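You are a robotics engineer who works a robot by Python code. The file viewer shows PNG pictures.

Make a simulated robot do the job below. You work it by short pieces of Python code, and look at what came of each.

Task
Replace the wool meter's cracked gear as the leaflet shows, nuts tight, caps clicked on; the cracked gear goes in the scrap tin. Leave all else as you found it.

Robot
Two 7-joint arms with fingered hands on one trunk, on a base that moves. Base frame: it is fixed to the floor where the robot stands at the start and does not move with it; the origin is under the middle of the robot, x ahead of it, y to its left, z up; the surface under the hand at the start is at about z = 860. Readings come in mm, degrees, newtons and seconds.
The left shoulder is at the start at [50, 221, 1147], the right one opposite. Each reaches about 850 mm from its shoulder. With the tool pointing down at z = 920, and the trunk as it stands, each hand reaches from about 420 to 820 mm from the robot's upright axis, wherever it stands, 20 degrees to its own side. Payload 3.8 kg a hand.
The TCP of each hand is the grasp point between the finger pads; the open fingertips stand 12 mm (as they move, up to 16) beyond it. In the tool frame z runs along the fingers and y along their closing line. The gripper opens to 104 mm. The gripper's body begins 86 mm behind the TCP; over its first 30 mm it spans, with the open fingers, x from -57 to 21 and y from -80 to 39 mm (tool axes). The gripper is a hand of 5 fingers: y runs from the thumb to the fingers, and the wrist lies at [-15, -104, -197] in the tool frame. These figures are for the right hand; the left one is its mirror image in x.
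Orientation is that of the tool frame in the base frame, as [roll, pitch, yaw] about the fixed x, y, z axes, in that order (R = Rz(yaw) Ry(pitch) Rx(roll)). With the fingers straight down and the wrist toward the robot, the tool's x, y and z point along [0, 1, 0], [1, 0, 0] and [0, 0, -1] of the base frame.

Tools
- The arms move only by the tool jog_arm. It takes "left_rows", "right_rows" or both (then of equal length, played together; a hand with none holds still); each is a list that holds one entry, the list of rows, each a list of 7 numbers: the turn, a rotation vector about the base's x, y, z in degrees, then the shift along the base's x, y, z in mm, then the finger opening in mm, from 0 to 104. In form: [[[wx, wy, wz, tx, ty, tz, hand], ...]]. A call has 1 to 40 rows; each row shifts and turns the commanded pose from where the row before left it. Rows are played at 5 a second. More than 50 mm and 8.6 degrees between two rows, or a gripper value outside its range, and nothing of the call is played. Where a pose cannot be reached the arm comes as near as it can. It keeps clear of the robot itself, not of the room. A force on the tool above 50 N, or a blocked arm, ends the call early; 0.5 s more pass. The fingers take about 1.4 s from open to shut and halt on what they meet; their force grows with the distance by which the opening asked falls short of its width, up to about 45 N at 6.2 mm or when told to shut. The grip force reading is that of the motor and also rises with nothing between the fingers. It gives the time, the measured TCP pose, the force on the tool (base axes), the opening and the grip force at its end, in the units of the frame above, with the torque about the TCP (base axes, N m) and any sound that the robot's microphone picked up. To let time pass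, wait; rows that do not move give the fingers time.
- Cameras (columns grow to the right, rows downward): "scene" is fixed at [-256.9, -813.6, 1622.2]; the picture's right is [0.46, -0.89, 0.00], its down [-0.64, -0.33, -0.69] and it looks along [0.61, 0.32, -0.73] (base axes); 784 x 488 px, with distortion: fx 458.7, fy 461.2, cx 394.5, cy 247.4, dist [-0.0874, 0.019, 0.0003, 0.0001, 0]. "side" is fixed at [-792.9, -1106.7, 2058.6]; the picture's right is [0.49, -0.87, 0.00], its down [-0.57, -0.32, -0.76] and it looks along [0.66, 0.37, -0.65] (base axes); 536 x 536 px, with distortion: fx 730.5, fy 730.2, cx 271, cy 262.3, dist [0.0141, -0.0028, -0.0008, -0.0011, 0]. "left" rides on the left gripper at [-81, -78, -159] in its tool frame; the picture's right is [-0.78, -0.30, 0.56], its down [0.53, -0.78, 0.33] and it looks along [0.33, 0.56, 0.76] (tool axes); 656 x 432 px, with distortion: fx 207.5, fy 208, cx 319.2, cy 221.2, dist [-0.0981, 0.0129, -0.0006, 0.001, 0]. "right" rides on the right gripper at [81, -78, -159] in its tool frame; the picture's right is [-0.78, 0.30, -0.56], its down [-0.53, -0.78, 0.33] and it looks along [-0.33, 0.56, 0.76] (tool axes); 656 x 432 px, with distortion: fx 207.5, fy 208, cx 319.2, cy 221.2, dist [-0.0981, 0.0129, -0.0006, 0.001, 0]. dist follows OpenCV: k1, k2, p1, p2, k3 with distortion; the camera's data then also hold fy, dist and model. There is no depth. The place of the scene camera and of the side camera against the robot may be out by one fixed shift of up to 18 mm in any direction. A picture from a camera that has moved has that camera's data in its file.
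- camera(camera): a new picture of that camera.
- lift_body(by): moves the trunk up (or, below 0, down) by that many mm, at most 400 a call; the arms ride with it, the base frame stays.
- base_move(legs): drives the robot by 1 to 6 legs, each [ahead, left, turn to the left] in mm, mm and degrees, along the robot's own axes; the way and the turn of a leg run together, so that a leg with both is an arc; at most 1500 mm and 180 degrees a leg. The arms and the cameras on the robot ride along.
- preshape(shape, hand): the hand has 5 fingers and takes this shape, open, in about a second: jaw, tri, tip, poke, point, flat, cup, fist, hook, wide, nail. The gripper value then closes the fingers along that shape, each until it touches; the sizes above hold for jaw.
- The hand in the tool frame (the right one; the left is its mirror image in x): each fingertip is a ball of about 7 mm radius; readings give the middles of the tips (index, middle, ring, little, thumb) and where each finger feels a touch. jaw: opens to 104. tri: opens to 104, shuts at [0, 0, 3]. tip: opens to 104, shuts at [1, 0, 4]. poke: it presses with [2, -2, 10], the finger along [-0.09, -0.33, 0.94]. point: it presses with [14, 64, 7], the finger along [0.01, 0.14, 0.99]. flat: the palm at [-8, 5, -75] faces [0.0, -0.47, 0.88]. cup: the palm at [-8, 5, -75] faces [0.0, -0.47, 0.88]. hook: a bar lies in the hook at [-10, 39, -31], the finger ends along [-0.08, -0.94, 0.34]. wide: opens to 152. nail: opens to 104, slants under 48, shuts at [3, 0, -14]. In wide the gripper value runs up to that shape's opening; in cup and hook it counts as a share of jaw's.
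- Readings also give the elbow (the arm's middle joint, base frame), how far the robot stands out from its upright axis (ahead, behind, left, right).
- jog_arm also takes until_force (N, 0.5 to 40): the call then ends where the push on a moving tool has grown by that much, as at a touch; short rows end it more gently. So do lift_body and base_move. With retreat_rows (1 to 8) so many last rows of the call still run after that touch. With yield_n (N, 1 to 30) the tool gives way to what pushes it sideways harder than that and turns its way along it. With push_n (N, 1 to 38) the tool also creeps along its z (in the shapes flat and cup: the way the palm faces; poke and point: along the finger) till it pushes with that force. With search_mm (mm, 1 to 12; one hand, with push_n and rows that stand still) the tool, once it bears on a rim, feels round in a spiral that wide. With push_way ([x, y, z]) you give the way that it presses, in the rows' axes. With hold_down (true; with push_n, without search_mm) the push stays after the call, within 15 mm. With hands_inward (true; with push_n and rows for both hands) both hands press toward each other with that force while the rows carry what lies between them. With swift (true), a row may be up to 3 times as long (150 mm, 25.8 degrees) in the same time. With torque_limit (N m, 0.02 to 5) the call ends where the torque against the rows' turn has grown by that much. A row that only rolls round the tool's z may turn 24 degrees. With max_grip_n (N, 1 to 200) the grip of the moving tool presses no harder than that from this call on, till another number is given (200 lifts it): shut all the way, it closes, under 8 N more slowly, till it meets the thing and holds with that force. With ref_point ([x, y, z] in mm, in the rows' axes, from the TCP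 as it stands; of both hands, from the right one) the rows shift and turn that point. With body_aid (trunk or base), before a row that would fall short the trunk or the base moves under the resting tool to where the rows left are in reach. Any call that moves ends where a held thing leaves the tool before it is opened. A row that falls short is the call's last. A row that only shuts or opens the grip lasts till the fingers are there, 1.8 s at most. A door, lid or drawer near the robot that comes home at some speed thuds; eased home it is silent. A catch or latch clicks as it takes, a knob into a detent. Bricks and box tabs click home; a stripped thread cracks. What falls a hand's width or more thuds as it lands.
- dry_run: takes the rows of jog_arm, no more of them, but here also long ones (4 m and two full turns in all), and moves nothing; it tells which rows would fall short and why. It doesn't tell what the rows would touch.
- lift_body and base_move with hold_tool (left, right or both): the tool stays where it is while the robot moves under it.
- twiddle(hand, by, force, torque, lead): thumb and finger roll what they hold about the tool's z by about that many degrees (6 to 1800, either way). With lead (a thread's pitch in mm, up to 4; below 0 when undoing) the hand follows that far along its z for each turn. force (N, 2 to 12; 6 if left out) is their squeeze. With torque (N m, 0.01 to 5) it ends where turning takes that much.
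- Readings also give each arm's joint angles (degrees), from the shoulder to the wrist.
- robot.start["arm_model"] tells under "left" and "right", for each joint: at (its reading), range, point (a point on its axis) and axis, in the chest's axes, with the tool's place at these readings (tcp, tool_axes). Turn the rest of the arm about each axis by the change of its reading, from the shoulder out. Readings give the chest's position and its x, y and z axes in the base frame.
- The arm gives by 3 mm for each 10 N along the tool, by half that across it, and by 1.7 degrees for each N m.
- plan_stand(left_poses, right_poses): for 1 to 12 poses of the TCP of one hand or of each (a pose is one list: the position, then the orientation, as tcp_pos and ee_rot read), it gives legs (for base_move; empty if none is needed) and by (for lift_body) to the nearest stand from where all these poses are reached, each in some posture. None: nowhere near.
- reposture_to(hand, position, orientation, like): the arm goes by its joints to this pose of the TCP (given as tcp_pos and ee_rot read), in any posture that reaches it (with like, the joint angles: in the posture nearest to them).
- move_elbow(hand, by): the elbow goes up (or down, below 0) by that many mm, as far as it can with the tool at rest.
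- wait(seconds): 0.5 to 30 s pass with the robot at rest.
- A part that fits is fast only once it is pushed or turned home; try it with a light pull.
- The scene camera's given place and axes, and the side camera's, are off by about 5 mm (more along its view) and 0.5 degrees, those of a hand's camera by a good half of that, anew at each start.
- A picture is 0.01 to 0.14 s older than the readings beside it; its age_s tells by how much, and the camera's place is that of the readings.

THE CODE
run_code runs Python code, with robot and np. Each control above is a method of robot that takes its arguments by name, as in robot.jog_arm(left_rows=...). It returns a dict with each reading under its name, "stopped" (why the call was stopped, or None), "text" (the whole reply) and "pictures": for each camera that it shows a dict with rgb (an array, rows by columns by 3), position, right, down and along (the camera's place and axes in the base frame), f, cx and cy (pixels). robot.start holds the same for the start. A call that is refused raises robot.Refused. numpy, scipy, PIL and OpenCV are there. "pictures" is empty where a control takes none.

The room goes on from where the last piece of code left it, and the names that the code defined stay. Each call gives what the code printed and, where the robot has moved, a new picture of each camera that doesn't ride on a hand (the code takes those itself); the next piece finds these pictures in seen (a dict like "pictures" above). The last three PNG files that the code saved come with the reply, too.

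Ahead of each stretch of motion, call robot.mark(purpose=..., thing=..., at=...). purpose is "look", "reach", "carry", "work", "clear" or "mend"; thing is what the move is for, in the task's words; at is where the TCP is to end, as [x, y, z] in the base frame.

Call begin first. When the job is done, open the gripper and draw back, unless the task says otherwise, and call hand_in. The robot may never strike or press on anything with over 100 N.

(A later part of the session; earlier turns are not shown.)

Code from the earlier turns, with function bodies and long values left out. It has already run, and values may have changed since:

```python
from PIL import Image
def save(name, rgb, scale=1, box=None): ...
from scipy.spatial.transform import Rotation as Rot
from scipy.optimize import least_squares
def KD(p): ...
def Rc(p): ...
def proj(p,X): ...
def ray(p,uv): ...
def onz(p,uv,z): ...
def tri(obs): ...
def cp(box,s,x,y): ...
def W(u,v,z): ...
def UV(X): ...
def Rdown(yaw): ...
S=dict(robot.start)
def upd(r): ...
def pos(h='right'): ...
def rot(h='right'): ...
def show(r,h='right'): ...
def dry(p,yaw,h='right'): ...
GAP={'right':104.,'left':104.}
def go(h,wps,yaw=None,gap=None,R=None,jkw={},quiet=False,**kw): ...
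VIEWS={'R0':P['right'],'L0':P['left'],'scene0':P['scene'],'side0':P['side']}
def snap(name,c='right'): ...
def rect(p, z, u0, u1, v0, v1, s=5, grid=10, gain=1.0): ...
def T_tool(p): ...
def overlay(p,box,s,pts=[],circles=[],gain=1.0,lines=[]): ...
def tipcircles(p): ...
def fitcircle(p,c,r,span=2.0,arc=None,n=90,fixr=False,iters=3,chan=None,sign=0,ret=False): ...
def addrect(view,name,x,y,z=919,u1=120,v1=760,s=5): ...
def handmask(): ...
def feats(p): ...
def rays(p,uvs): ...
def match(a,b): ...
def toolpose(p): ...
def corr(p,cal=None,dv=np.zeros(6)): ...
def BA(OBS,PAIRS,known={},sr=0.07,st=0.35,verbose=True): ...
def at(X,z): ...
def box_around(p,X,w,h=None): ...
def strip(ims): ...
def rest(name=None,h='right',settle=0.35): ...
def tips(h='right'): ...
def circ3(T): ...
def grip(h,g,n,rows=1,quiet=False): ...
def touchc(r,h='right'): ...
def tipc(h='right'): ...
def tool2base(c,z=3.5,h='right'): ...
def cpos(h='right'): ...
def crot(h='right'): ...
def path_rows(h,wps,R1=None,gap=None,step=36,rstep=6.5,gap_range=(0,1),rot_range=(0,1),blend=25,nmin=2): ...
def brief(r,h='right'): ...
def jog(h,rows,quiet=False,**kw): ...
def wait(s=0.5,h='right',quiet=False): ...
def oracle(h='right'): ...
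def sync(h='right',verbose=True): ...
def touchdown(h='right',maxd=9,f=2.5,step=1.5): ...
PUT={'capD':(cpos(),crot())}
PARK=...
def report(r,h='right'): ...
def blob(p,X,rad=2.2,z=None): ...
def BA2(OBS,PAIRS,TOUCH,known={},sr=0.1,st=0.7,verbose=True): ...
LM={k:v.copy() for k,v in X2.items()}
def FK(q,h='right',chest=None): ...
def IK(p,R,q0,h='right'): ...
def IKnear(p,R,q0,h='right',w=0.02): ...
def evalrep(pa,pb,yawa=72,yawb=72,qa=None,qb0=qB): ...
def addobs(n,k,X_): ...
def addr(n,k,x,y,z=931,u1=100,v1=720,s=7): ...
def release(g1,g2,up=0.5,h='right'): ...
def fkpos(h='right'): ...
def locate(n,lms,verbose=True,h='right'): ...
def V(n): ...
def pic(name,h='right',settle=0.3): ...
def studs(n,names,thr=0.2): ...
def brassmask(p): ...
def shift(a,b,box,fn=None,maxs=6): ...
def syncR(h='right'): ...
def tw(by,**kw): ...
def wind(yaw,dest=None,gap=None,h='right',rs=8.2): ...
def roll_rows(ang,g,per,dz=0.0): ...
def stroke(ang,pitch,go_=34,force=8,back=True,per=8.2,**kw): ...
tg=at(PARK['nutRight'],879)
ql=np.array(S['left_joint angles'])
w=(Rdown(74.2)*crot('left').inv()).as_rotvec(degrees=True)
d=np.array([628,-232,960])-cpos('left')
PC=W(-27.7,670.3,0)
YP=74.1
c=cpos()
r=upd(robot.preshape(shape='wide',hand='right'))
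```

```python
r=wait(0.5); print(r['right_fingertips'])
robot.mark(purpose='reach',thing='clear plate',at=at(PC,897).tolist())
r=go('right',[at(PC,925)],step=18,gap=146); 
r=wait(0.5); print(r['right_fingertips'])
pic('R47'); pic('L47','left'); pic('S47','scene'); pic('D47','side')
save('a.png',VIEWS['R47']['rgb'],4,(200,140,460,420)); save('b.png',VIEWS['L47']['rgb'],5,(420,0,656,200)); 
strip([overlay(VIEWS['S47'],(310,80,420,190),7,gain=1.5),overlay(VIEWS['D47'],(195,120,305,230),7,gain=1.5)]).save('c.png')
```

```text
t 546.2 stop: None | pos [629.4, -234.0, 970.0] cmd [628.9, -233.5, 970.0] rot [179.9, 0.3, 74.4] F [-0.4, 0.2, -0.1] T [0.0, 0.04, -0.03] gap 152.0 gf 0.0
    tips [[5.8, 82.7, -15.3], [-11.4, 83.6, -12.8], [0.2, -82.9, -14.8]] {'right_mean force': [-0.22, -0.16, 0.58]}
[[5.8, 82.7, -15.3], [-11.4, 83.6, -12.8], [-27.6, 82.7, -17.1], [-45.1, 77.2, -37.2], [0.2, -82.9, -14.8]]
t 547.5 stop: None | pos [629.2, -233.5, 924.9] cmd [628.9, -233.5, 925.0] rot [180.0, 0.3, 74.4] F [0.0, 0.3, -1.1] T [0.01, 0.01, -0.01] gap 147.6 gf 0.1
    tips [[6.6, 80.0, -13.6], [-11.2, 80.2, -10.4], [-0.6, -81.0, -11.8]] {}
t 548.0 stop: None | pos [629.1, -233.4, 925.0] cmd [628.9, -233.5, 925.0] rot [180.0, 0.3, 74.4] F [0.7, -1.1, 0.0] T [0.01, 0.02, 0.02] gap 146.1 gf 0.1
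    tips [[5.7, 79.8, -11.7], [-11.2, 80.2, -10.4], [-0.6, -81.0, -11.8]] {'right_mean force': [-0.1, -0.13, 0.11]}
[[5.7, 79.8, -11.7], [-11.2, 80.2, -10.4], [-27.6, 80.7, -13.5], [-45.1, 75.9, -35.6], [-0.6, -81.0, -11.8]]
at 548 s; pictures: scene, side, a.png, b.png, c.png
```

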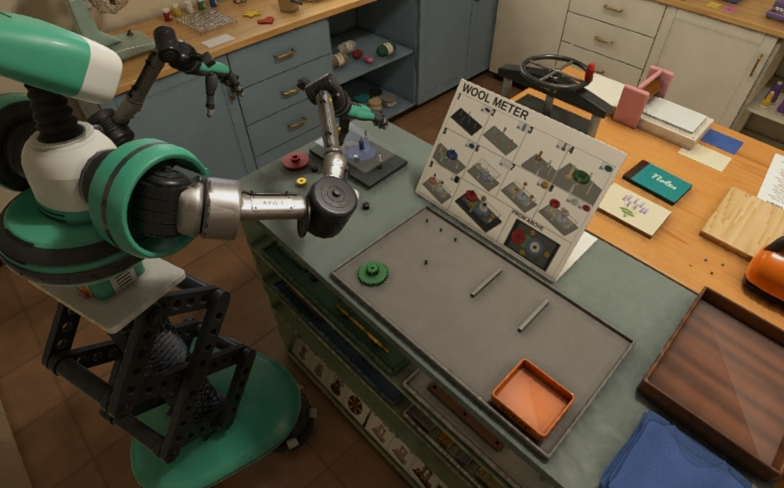

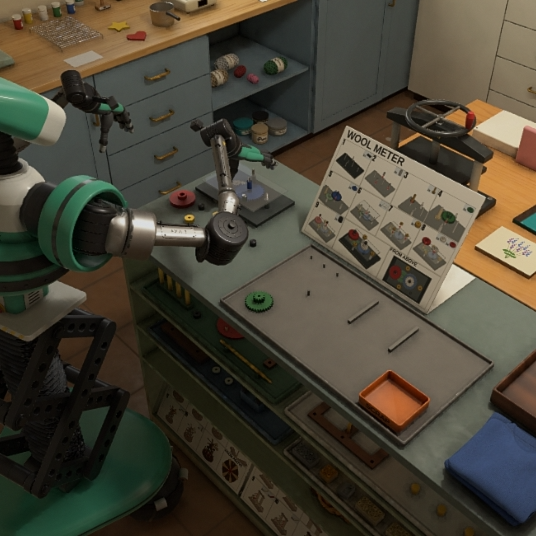

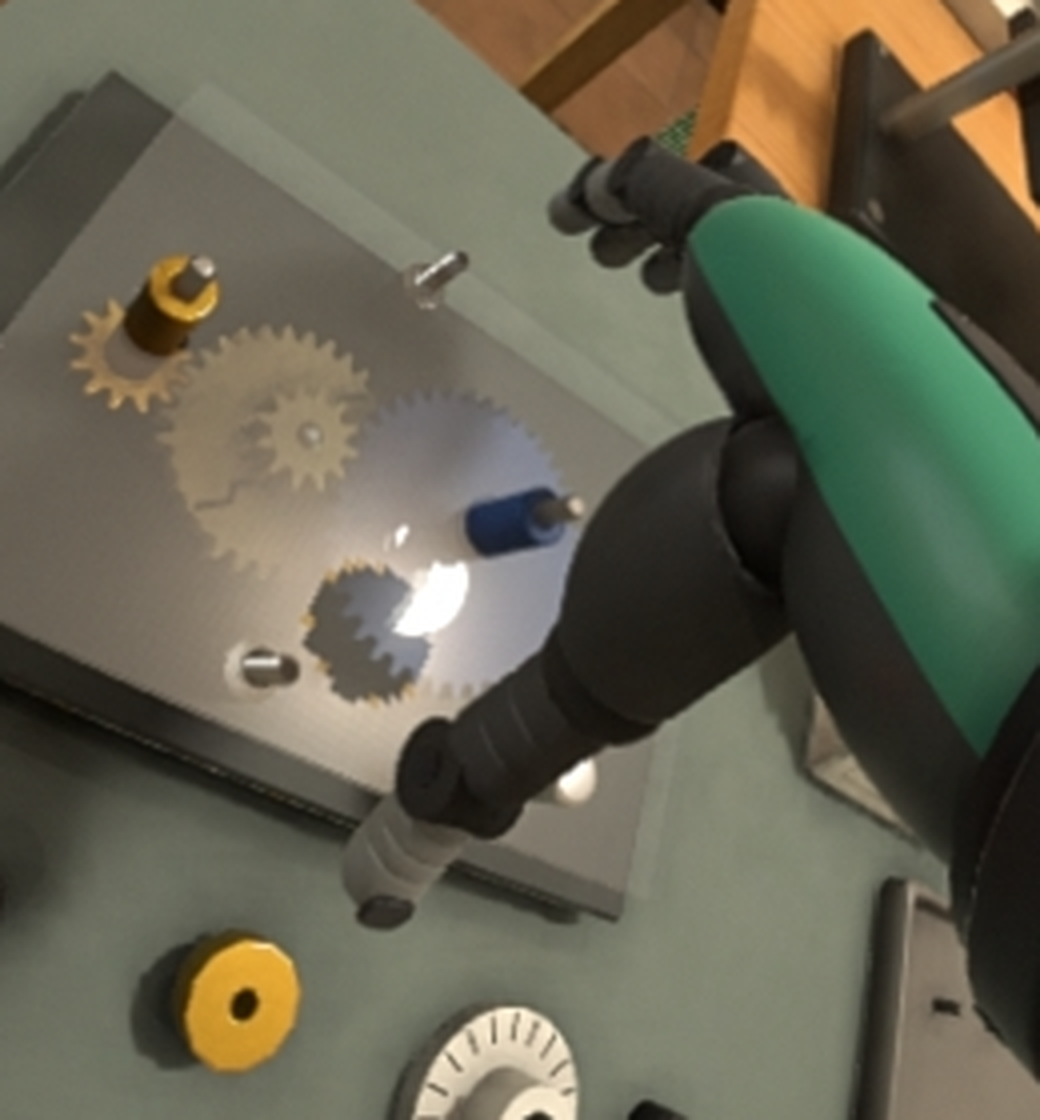

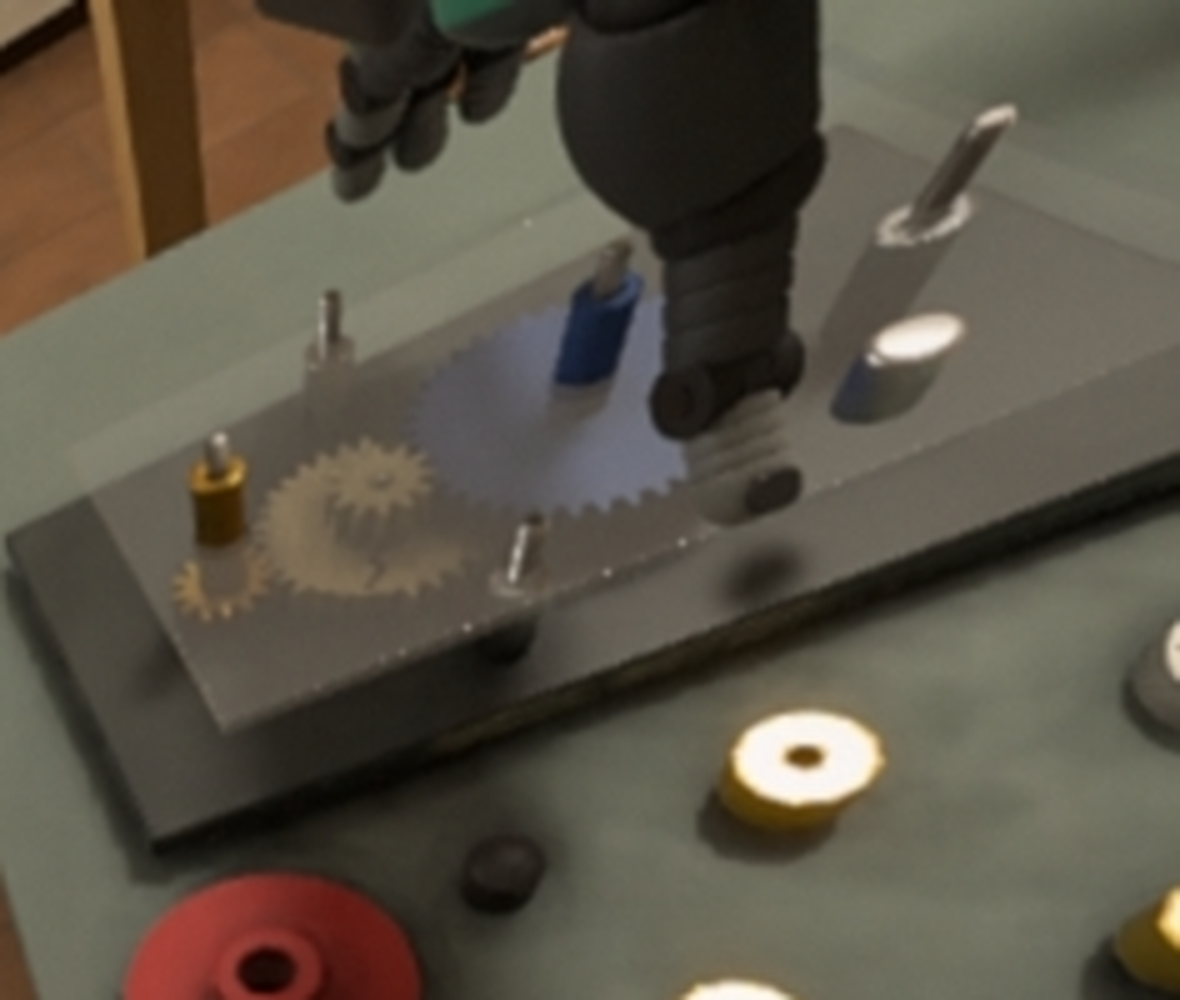

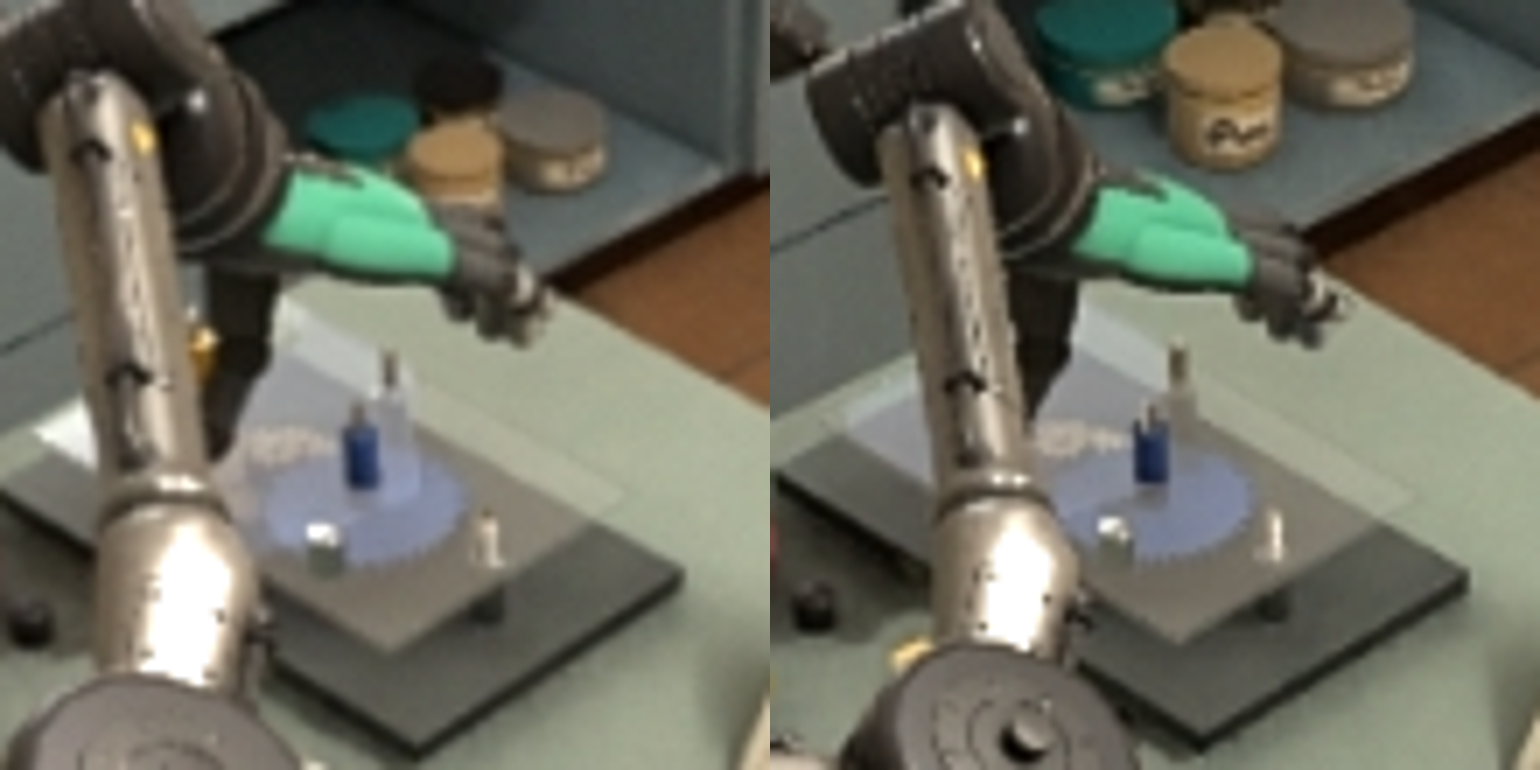

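```python
def toolplane(n,uv,axis,val):
    q=V(n); R,t=toolpose(VIEWS[n]); dv=VIEWS[n].get('dv',np.zeros(6)); t=t+dv[3:]; R=Rot.from_rotvec(np.radians(dv[:3])).as_matrix()@R
    o=R.T@(q['position']-t); d=R.T@ray(q,uv); return o+d*(val-o[axis])/d[axis]
b=(200,140)
print('thumb IP',toolplane('R47',cp(b,4,425,770),0,9), 'thumb tip',toolplane('R47',cp(b,4,380,880),0,0),'thumb MP',toolplane('R47',cp(b,4,610,690),0,0))
print('index DIP',toolplane('R47',cp(b,4,585,182),0,13),'tip',toolplane('R47',cp(b,4,572,212),0,6),'PIP',toolplane('R47',cp(b,4,635,165),0,13))
# left camera pose from landmarks
def pnpL(n,obs):
    p=VIEWS[n]
    def mk(x):
        q=dict(p); R=Rot.from_rotvec(np.radians(x[:3])).as_matrix(); q['right'],q['down'],q['along']=Rc(p)@R.T; q['position']=p['position']+x[3:]; return q
    s=least_squares(lambda x:np.r_[x[:3]/0.4,x[3:]/3,np.concatenate([(proj(mk(x),X_)[0]-uv)/0.4 for X_,uv in obs])],np.zeros(6))
    print(s.x,np.round(s.fun[6:]*0.4,1)); return mk(s.x),s.x
b=(420,0)
QL,XL=pnpL('L47',[(LM['pinR'],cp(b,5,217,441)),(LM['nutFar'],cp(b,5,332,296)),(LM['nutNear'],cp(b,5,533,520)),(LM['nutRight'],cp(b,5,992,117)),(LM['pinD'],cp(b,5,621,247)),(LM['knob'],cp(b,5,917,337))])
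for k,(a_,b_) in {'thumbIP':((425,770),(682,402)),'indexDIP':((585,182),(337,140))}.items():
    X_,e=tri([(V('R47'),cp((200,140),4,*a_)),(QL,cp((420,0),5,*b_))]); print(k,crot().inv().apply(X_-cpos()),e)
pl=[W(73,599,0),W(77.5,734,0),W(-128.5,741.5,0),W(-133,606.5,0)]
ln=[(at(pl[0],z),at(pl[3],z)) for z in(908,903)]+[(at(pl[3],z),at(pl[2],z)) for z in (908,903)]
im=overlay(V('R14'),(200,130,320,200),12,gain=1.8); im2=overlay(V('R14'),(200,130,320,200),12,gain=1.8,lines=ln)
o=Image.new('RGB',(im.width,im.height*2)); o.paste(im,(0,0)); o.paste(im2,(0,im.height)); o.save('a.png')
```

```text
thumb IP [  9.   -65.13 -35.27] thumb tip [  0.   -82.59 -16.98] thumb MP [  0.   -48.39 -64.21]
index DIP [ 13.    73.13 -30.77] tip [  6.    77.16 -16.19] PIP [ 13.    65.17 -51.04]
[-0.27 -0.2   0.01  0.49 -0.17  2.31] [ 0.  -0.3 -0.2 -0.3  0.6 -0.2  0.4 -0.1 -0.8  0.7 -0.1  0.1]
thumbIP [  6.46 -66.29 -31.26] [[-0.0, -0.0], [0.0, -0.0]]
indexDIP [ 19.82  59.61 -41.83] [[-0.4, -0.7], [0.7, -0.2]]
at 548 s; pictures: a.png
```

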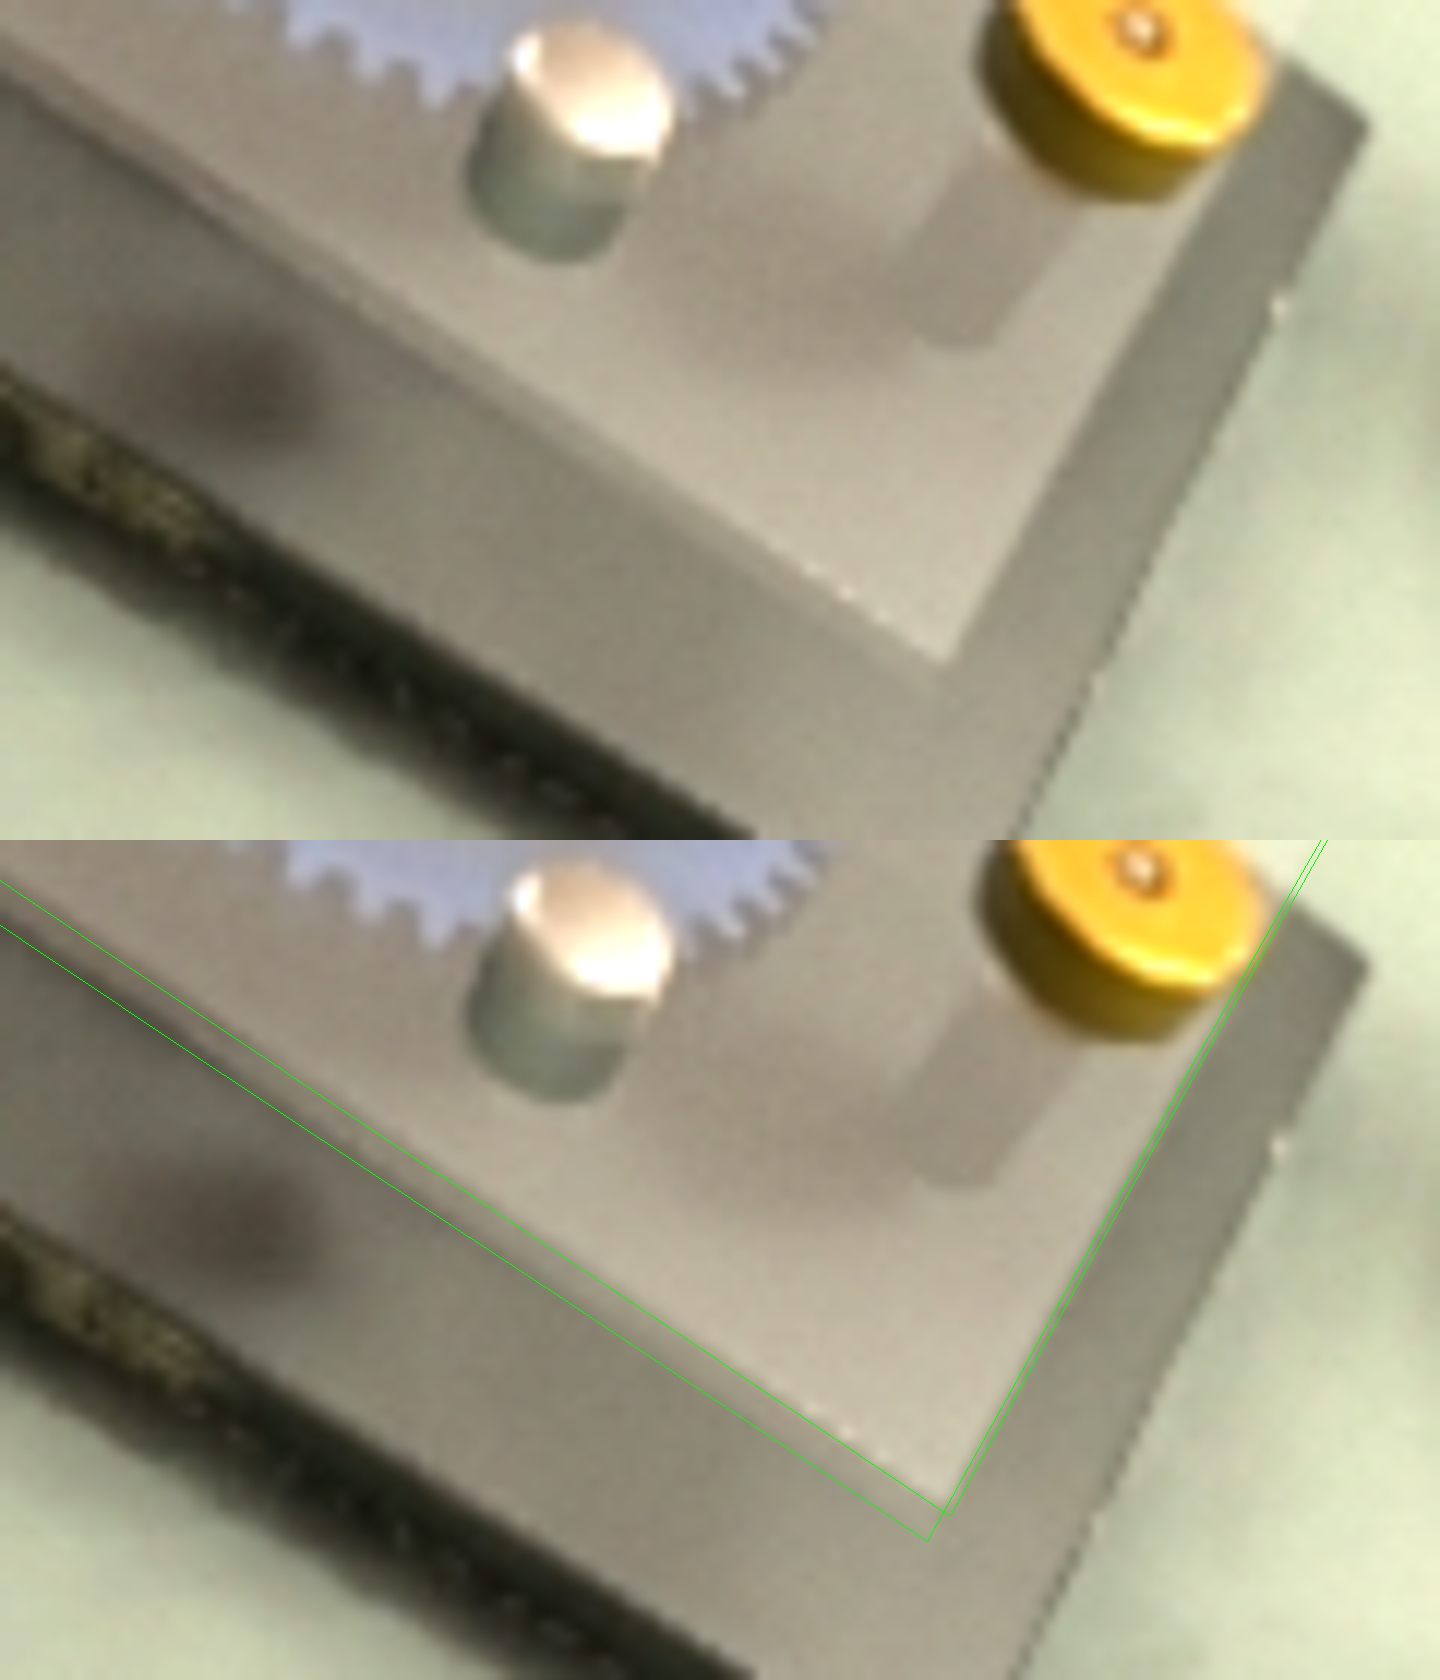

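```python
robot.mark(purpose='reach',thing='clear plate',at=at(PC,897.5).tolist())
r=go('right',[at(PC,897.5)],yaw=YP,step=12,gap=149,gap_range=(0,0.3))
r=jog('right',[[0,0,0,0,0,0,122]],max_grip_n=12); print(r['right_fingertips'])
r=wait(0.7); print(r['right_fingertips'])
pic('R48'); pic('L48','left')
save('a.png',VIEWS['R48']['rgb'],4,(200,140,460,420)); save('b.png',VIEWS['L48']['rgb'],5,(420,0,656,200))
```

```text
t 549.1 stop: None | pos [629.8, -234.0, 897.3] cmd [628.9, -233.5, 897.5] rot [179.9, 0.3, 74.4] F [0.1, 0.2, -0.8] T [0.01, 0.02, -0.03] gap 148.4 gf 0.0
    tips [[5.8, 80.9, -13.4], [-12.2, 80.3, -12.2], [-0.8, -81.1, -13.3]] {}
t 550.4 stop: None | pos [628.6, -234.3, 899.9] cmd [628.9, -233.5, 897.5] rot [179.9, 0.3, 74.4] F [1.6, 0.4, 4.6] T [-0.02, -0.04, 0.0] gap 129.7 gf 11.7
    tips [[6.5, 72.7, -5.6], [-11.3, 71.3, -4.2], [0.0, -75.1, -7.2]] {'right_mean force': [0.34, -0.12, 1.68], 'right_touch': [[5.6, 68.3, -6.5], [-10.5, 66.7, -4.2], [-28.1, 67.2, -7.0], None, [-0.7, -67.7, -8.2]]}
[[6.5, 72.7, -5.6], [-11.3, 71.3, -4.2], [-27.7, 72.6, -8.4], [-43.1, 62.3, -21.9], [0.0, -75.1, -7.2]]
t 551.1 stop: None | pos [628.4, -234.3, 900.1] cmd [628.9, -233.5, 897.5] rot [179.9, 0.2, 74.4] F [-0.7, -0.2, 4.0] T [0.0, 0.02, 0.02] gap 128.5 gf 12.0
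    tips [[6.5, 72.7, -5.6], [-10.7, 73.0, -4.7], [1.1, -74.2, -5.9]] {'right_mean force': [-0.14, 0.01, 4.44], 'right_touch': [[6.3, 67.8, -6.2], [-10.9, 68.2, -4.0], [-26.8, 67.5, -7.3], None, [0.9, -68.1, -7.0]]}
[[6.5, 72.7, -5.6], [-10.7, 73.0, -4.7], [-27.8, 73.4, -8.0], [-43.3, 61.0, -22.5], [1.1, -74.2, -5.9]]
at 551 s; pictures: scene, side, a.png, b.png
```

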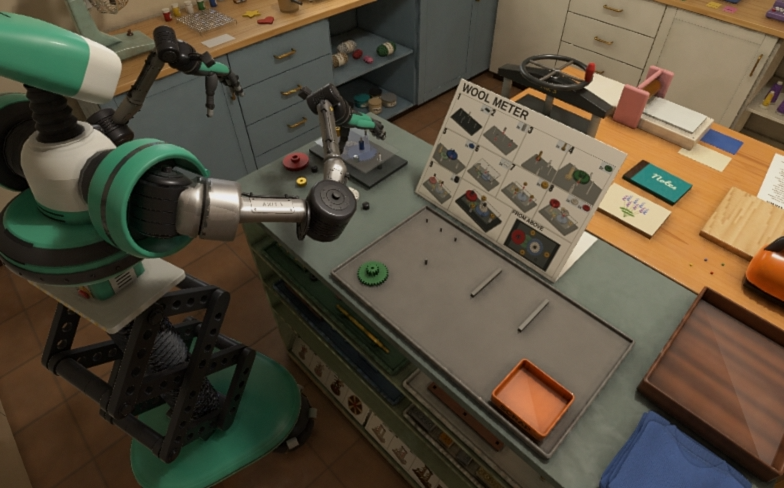

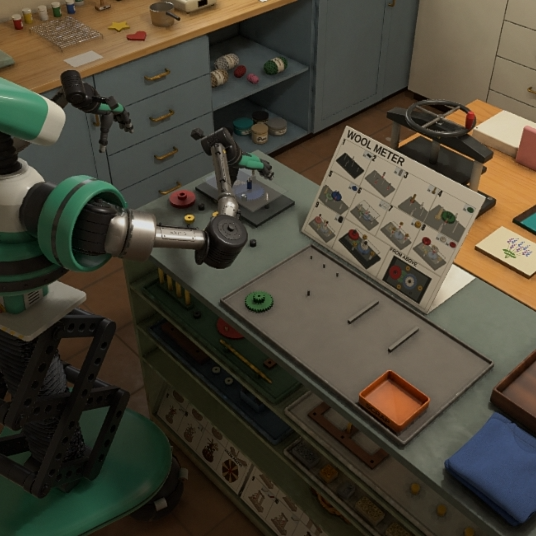

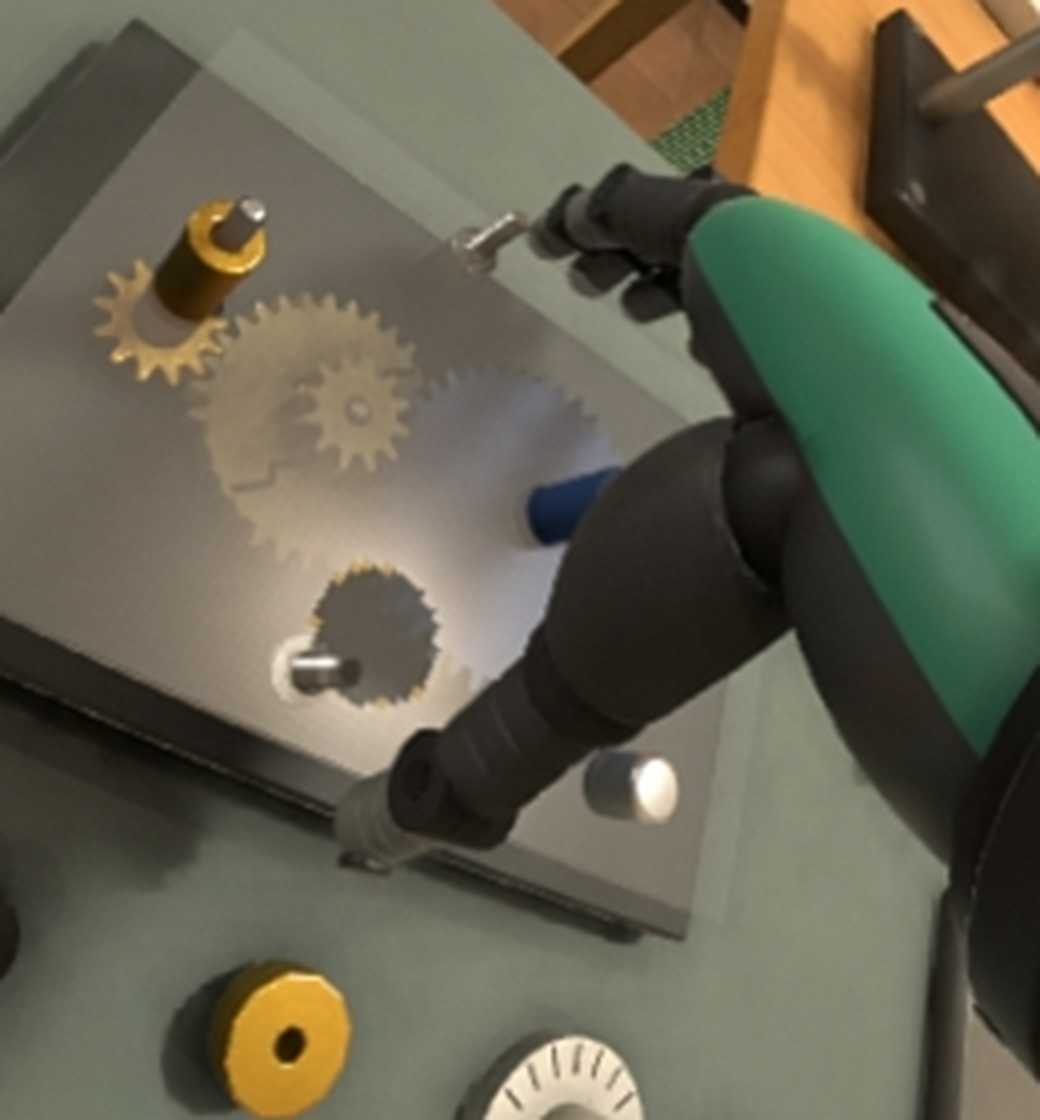

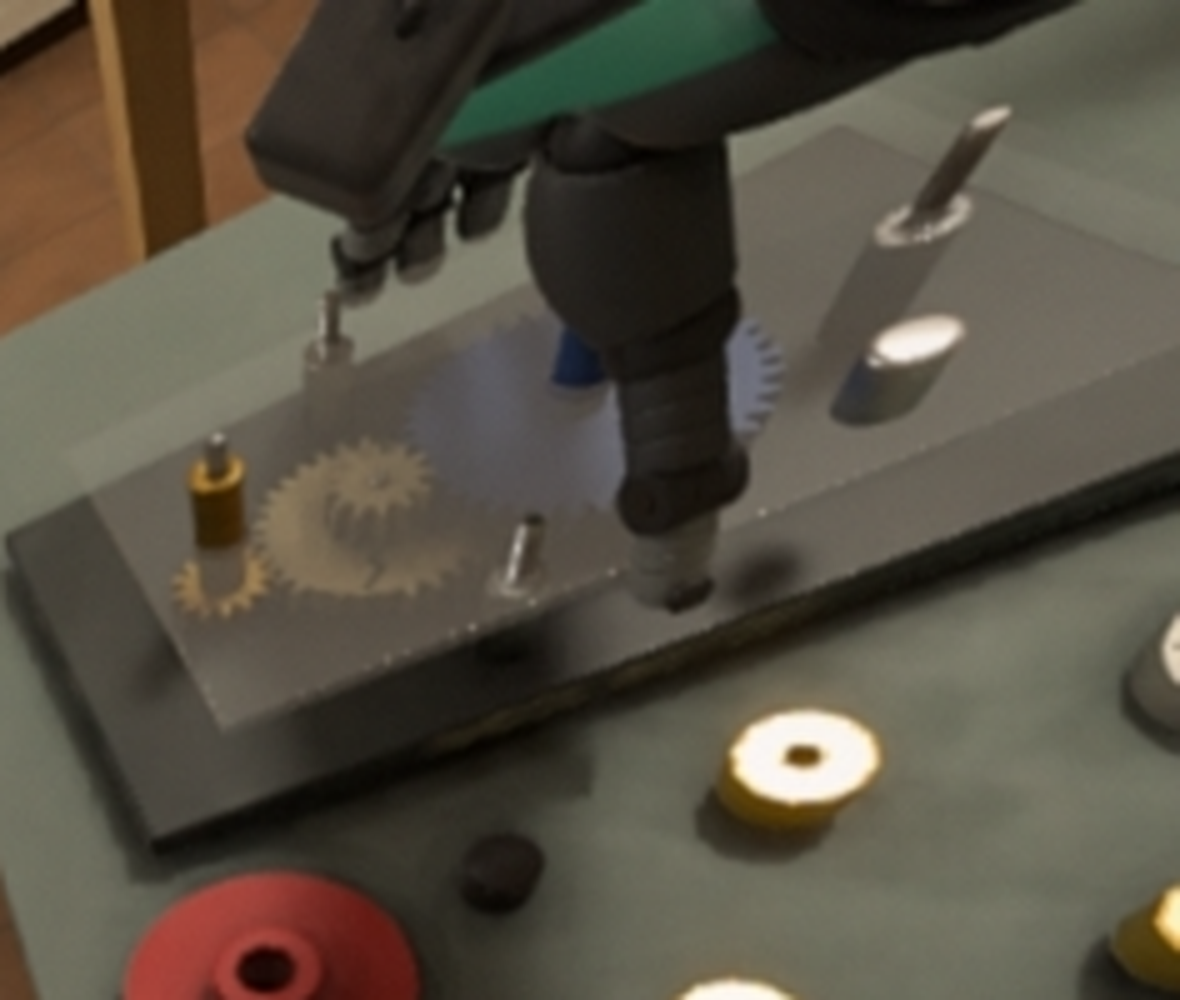

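```python
robot.mark(purpose='carry',thing='clear plate',at=[362,-762,862])
r=jog('right',[[0,0,0,0,0,2,122],[0,0,0,0,0,3,122],[0,0,0,0,0,4,122],[0,0,0,0,0,2,122]]); print(r['right_fingertips'])
pic('R49'); pic('L49','left')
r=wait(2.0); print(r['right_fingertips'])
pic('R50',settle=0); pic('L50','left',0)
print('knob creep',shift(VIEWS['R49'],VIEWS['R50'],(343,322,373,350)),'knob vs grasp',shift(VIEWS['R48'],VIEWS['R50'],(343,322,373,350)))
save('a.png',VIEWS['R50']['rgb'],4,(200,140,460,420)); save('b.png',VIEWS['L50']['rgb'],5,(420,0,656,200))
```

```text
t 552.3 stop: None | pos [632.0, -235.0, 910.2] cmd [628.9, -233.5, 908.5] rot [-179.5, 0.1, 74.2] F [8.3, -1.9, 2.3] T [0.11, 0.43, 0.02] gap 122.6 gf 10.3
    tips [[6.3, 68.2, -2.8], [-10.5, 68.4, -1.3], [0.0, -64.4, -2.0]] {'right_touch': [[7.3, 63.3, -4.2], [-10.8, 63.3, -1.0], None, None, [0.5, -67.4, 4.0]]}
[[6.3, 68.2, -2.8], [-10.5, 68.4, -1.3], [-27.9, 69.5, -7.3], [-42.1, 58.6, -21.1], [0.0, -64.4, -2.0]]
t 554.3 stop: None | pos [630.8, -234.0, 908.8] cmd [628.9, -233.5, 908.5] rot [-179.9, 0.1, 74.3] F [6.0, -0.3, 0.7] T [0.03, 0.02, 0.01] gap 122.6 gf 2.3
    tips [[5.7, 69.6, -2.0], [-11.7, 70.2, -1.0], [0.6, -70.8, -4.3]] {'right_mean force': [6.44, -1.59, 2.15], 'right_touch': [[7.0, 64.3, -3.6], [-11.1, 63.8, -1.0], None, None, None]}
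[[5.7, 69.6, -2.0], [-11.7, 70.2, -1.0], [-28.2, 69.6, -5.6], [-42.1, 58.6, -21.1], [0.6, -70.8, -4.3]]
knob creep (array([ 1.5 , -0.24]), np.float64(0.440915116463953)) knob vs grasp (array([-8.95,  3.58]), np.float64(0.27697069004601205))
at 554 s; pictures: scene, side, a.png, b.png
```

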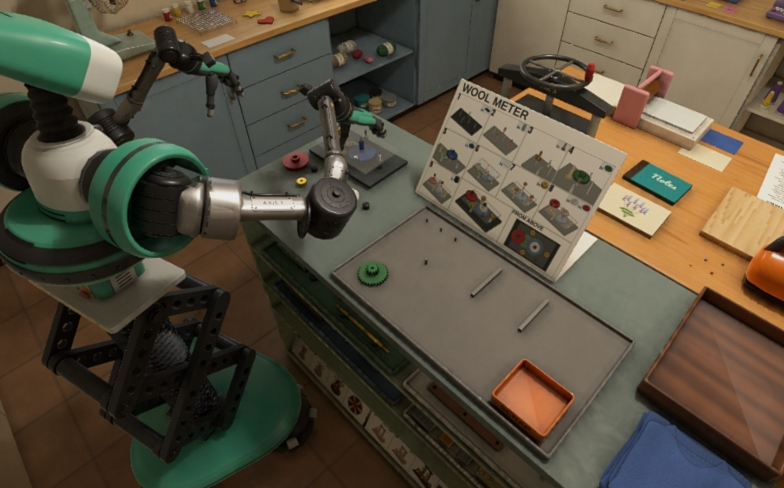

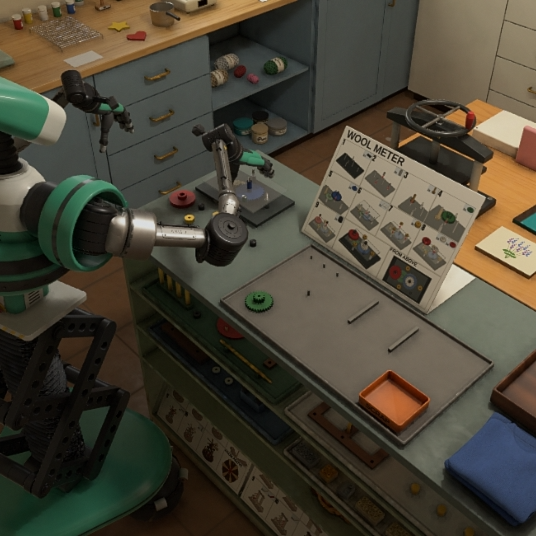

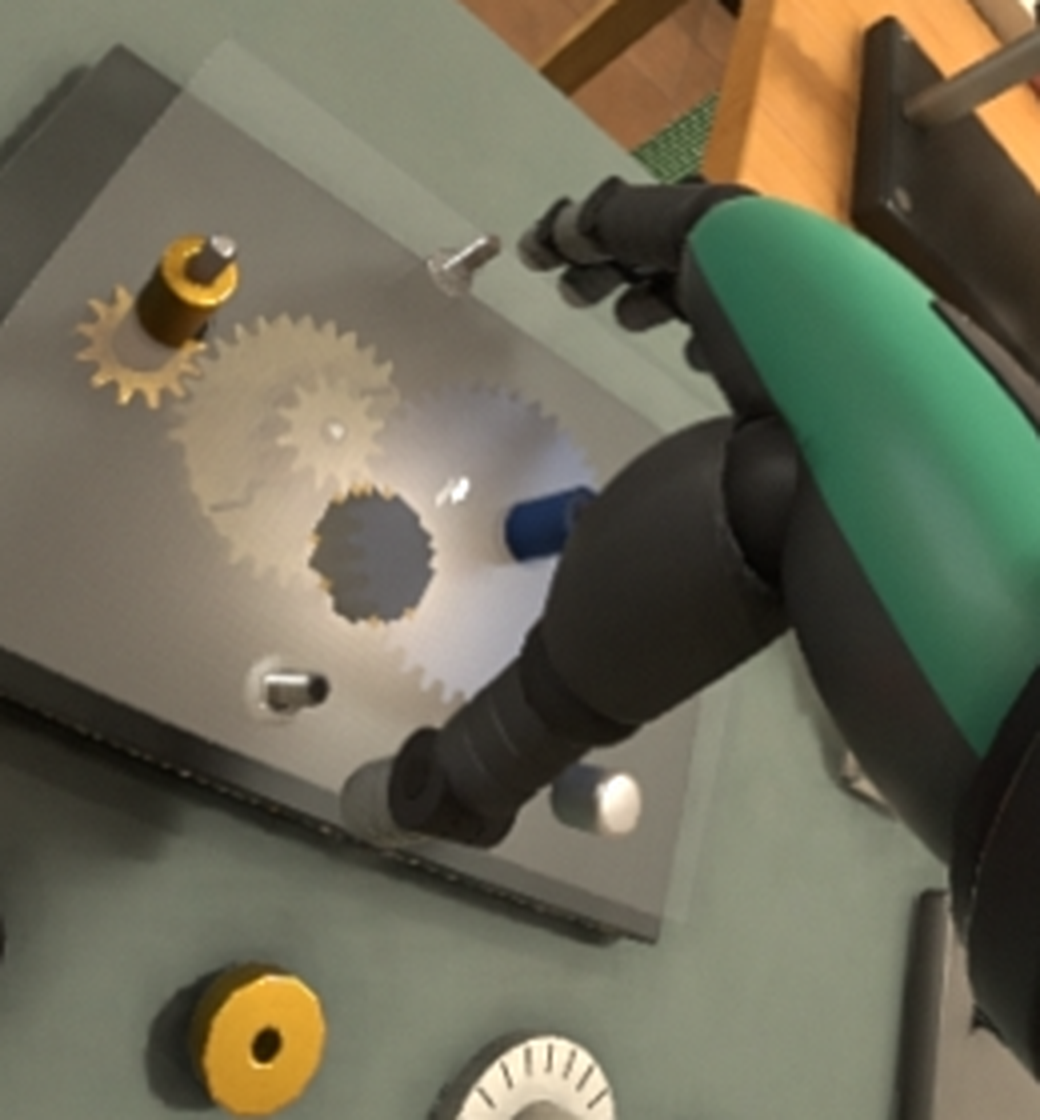

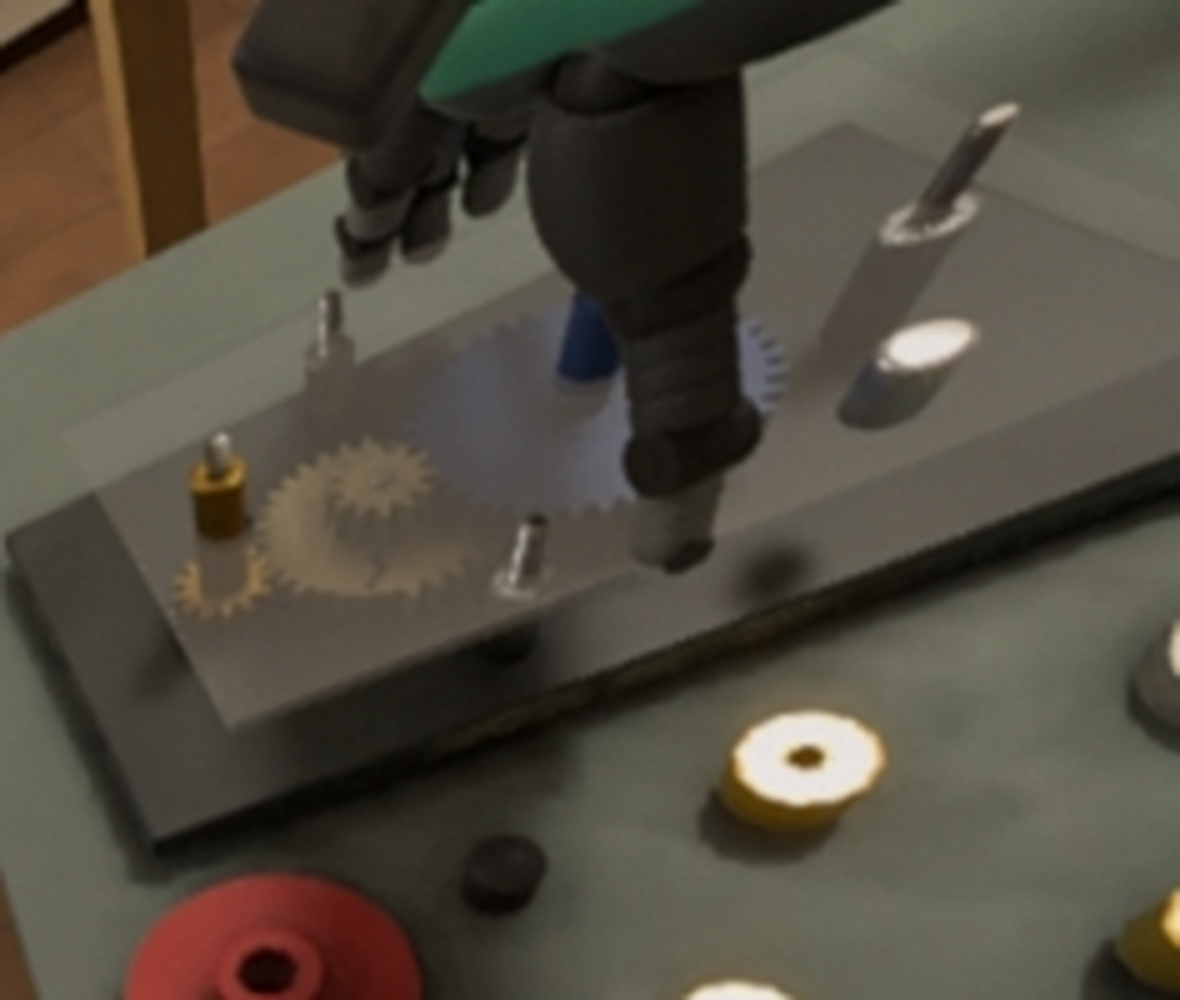

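```python
robot.mark(purpose='mend',thing='clear plate',at=at(LM['knob'],920).tolist())
r=jog('right',[[0,0,0,0,0,-2,128],[0,0,0,0,0,-2,134],[0,0,0,0,0,0,146]]); sync()
K=np.array([566.9,-269.6,924.4]); c,rr,qq=fitcircle(V('R42'),K,6.3,1.8); print(c,rr,qq)
c=cpos()
r=go('right',[at(c,965),at(K,965)],yaw=120,blend=35,step=26,rstep=8,gap=110,gap_range=(0.45,1),rot_range=(0.35,1))
r=upd(robot.preshape(shape='tri',hand='right')); GAP['right']=104; brief(r)
pic('R51'); pic('L51','left'); locate('R51',[])
c,rr,qq=fitcircle(V('R51'),K,6.3,2.0); print(c,rr,qq)
overlay(V('R51'),(150,120,400,360),5,gain=1.2,circles=[(K,6.3),(at(K,908),6.3),(LM['pinR'],2.5),(LM['pinD'],2.5),(LM['pin'],2.5),(LM['nutNear'],2.5),(LM['nutFar'],2.5)]).save('a.png')
```

```text
t 555.8 stop: None | pos [629.9, -232.7, 904.4] cmd [628.9, -233.5, 904.5] rot [-180.0, 0.3, 74.2] F [0.4, 0.1, 0.0] T [0.02, 0.05, 0.0] gap 146.1 gf 0.1
    tips [[6.3, 79.3, -12.6], [-10.8, 81.1, -10.9], [-0.2, -81.9, -12.8]] {}
sync [-0.23  0.   -0.3 ] -> [ 628.7  -233.47  904.2 ]
[ 566.63 -269.06  924.4 ] 6.388342773556626 0.7777777777777778
t 558.9 stop: None | pos [565.9, -270.2, 965.5] cmd [566.9, -269.6, 965.0] rot [180.0, 0.5, 120.1] F [-0.1, 0.0, -0.2] T [-0.04, 0.0, -0.01] gap 111.7 gf 0.0
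    tips [[6.1, 61.2, 2.1], [-10.9, 61.9, 1.8], [-0.5, -62.8, 0.2]] {}
t 559.8 stop: None | pos [565.9, -270.2, 965.5] cmd [566.9, -269.6, 965.0] rot [180.0, 0.4, 119.9] F [-0.4, 0.2, -0.5] T [-0.01, 0.02, -0.02] gap 103.7 gf 0.1
    tips [[9.2, 58.2, 2.7], [-9.4, 58.0, 3.7], [0.5, -60.5, 2.1]] {}
R51 true tcp [ 566.46 -270.05  965.34] cmd [ 566.9 -269.6  965. ] err [-0.44 -0.45  0.34] res []
[ 566.85 -270.44  924.4 ] 5.632968783722999 0.8666666666666667
at 560 s; pictures: scene, side, a.png
```

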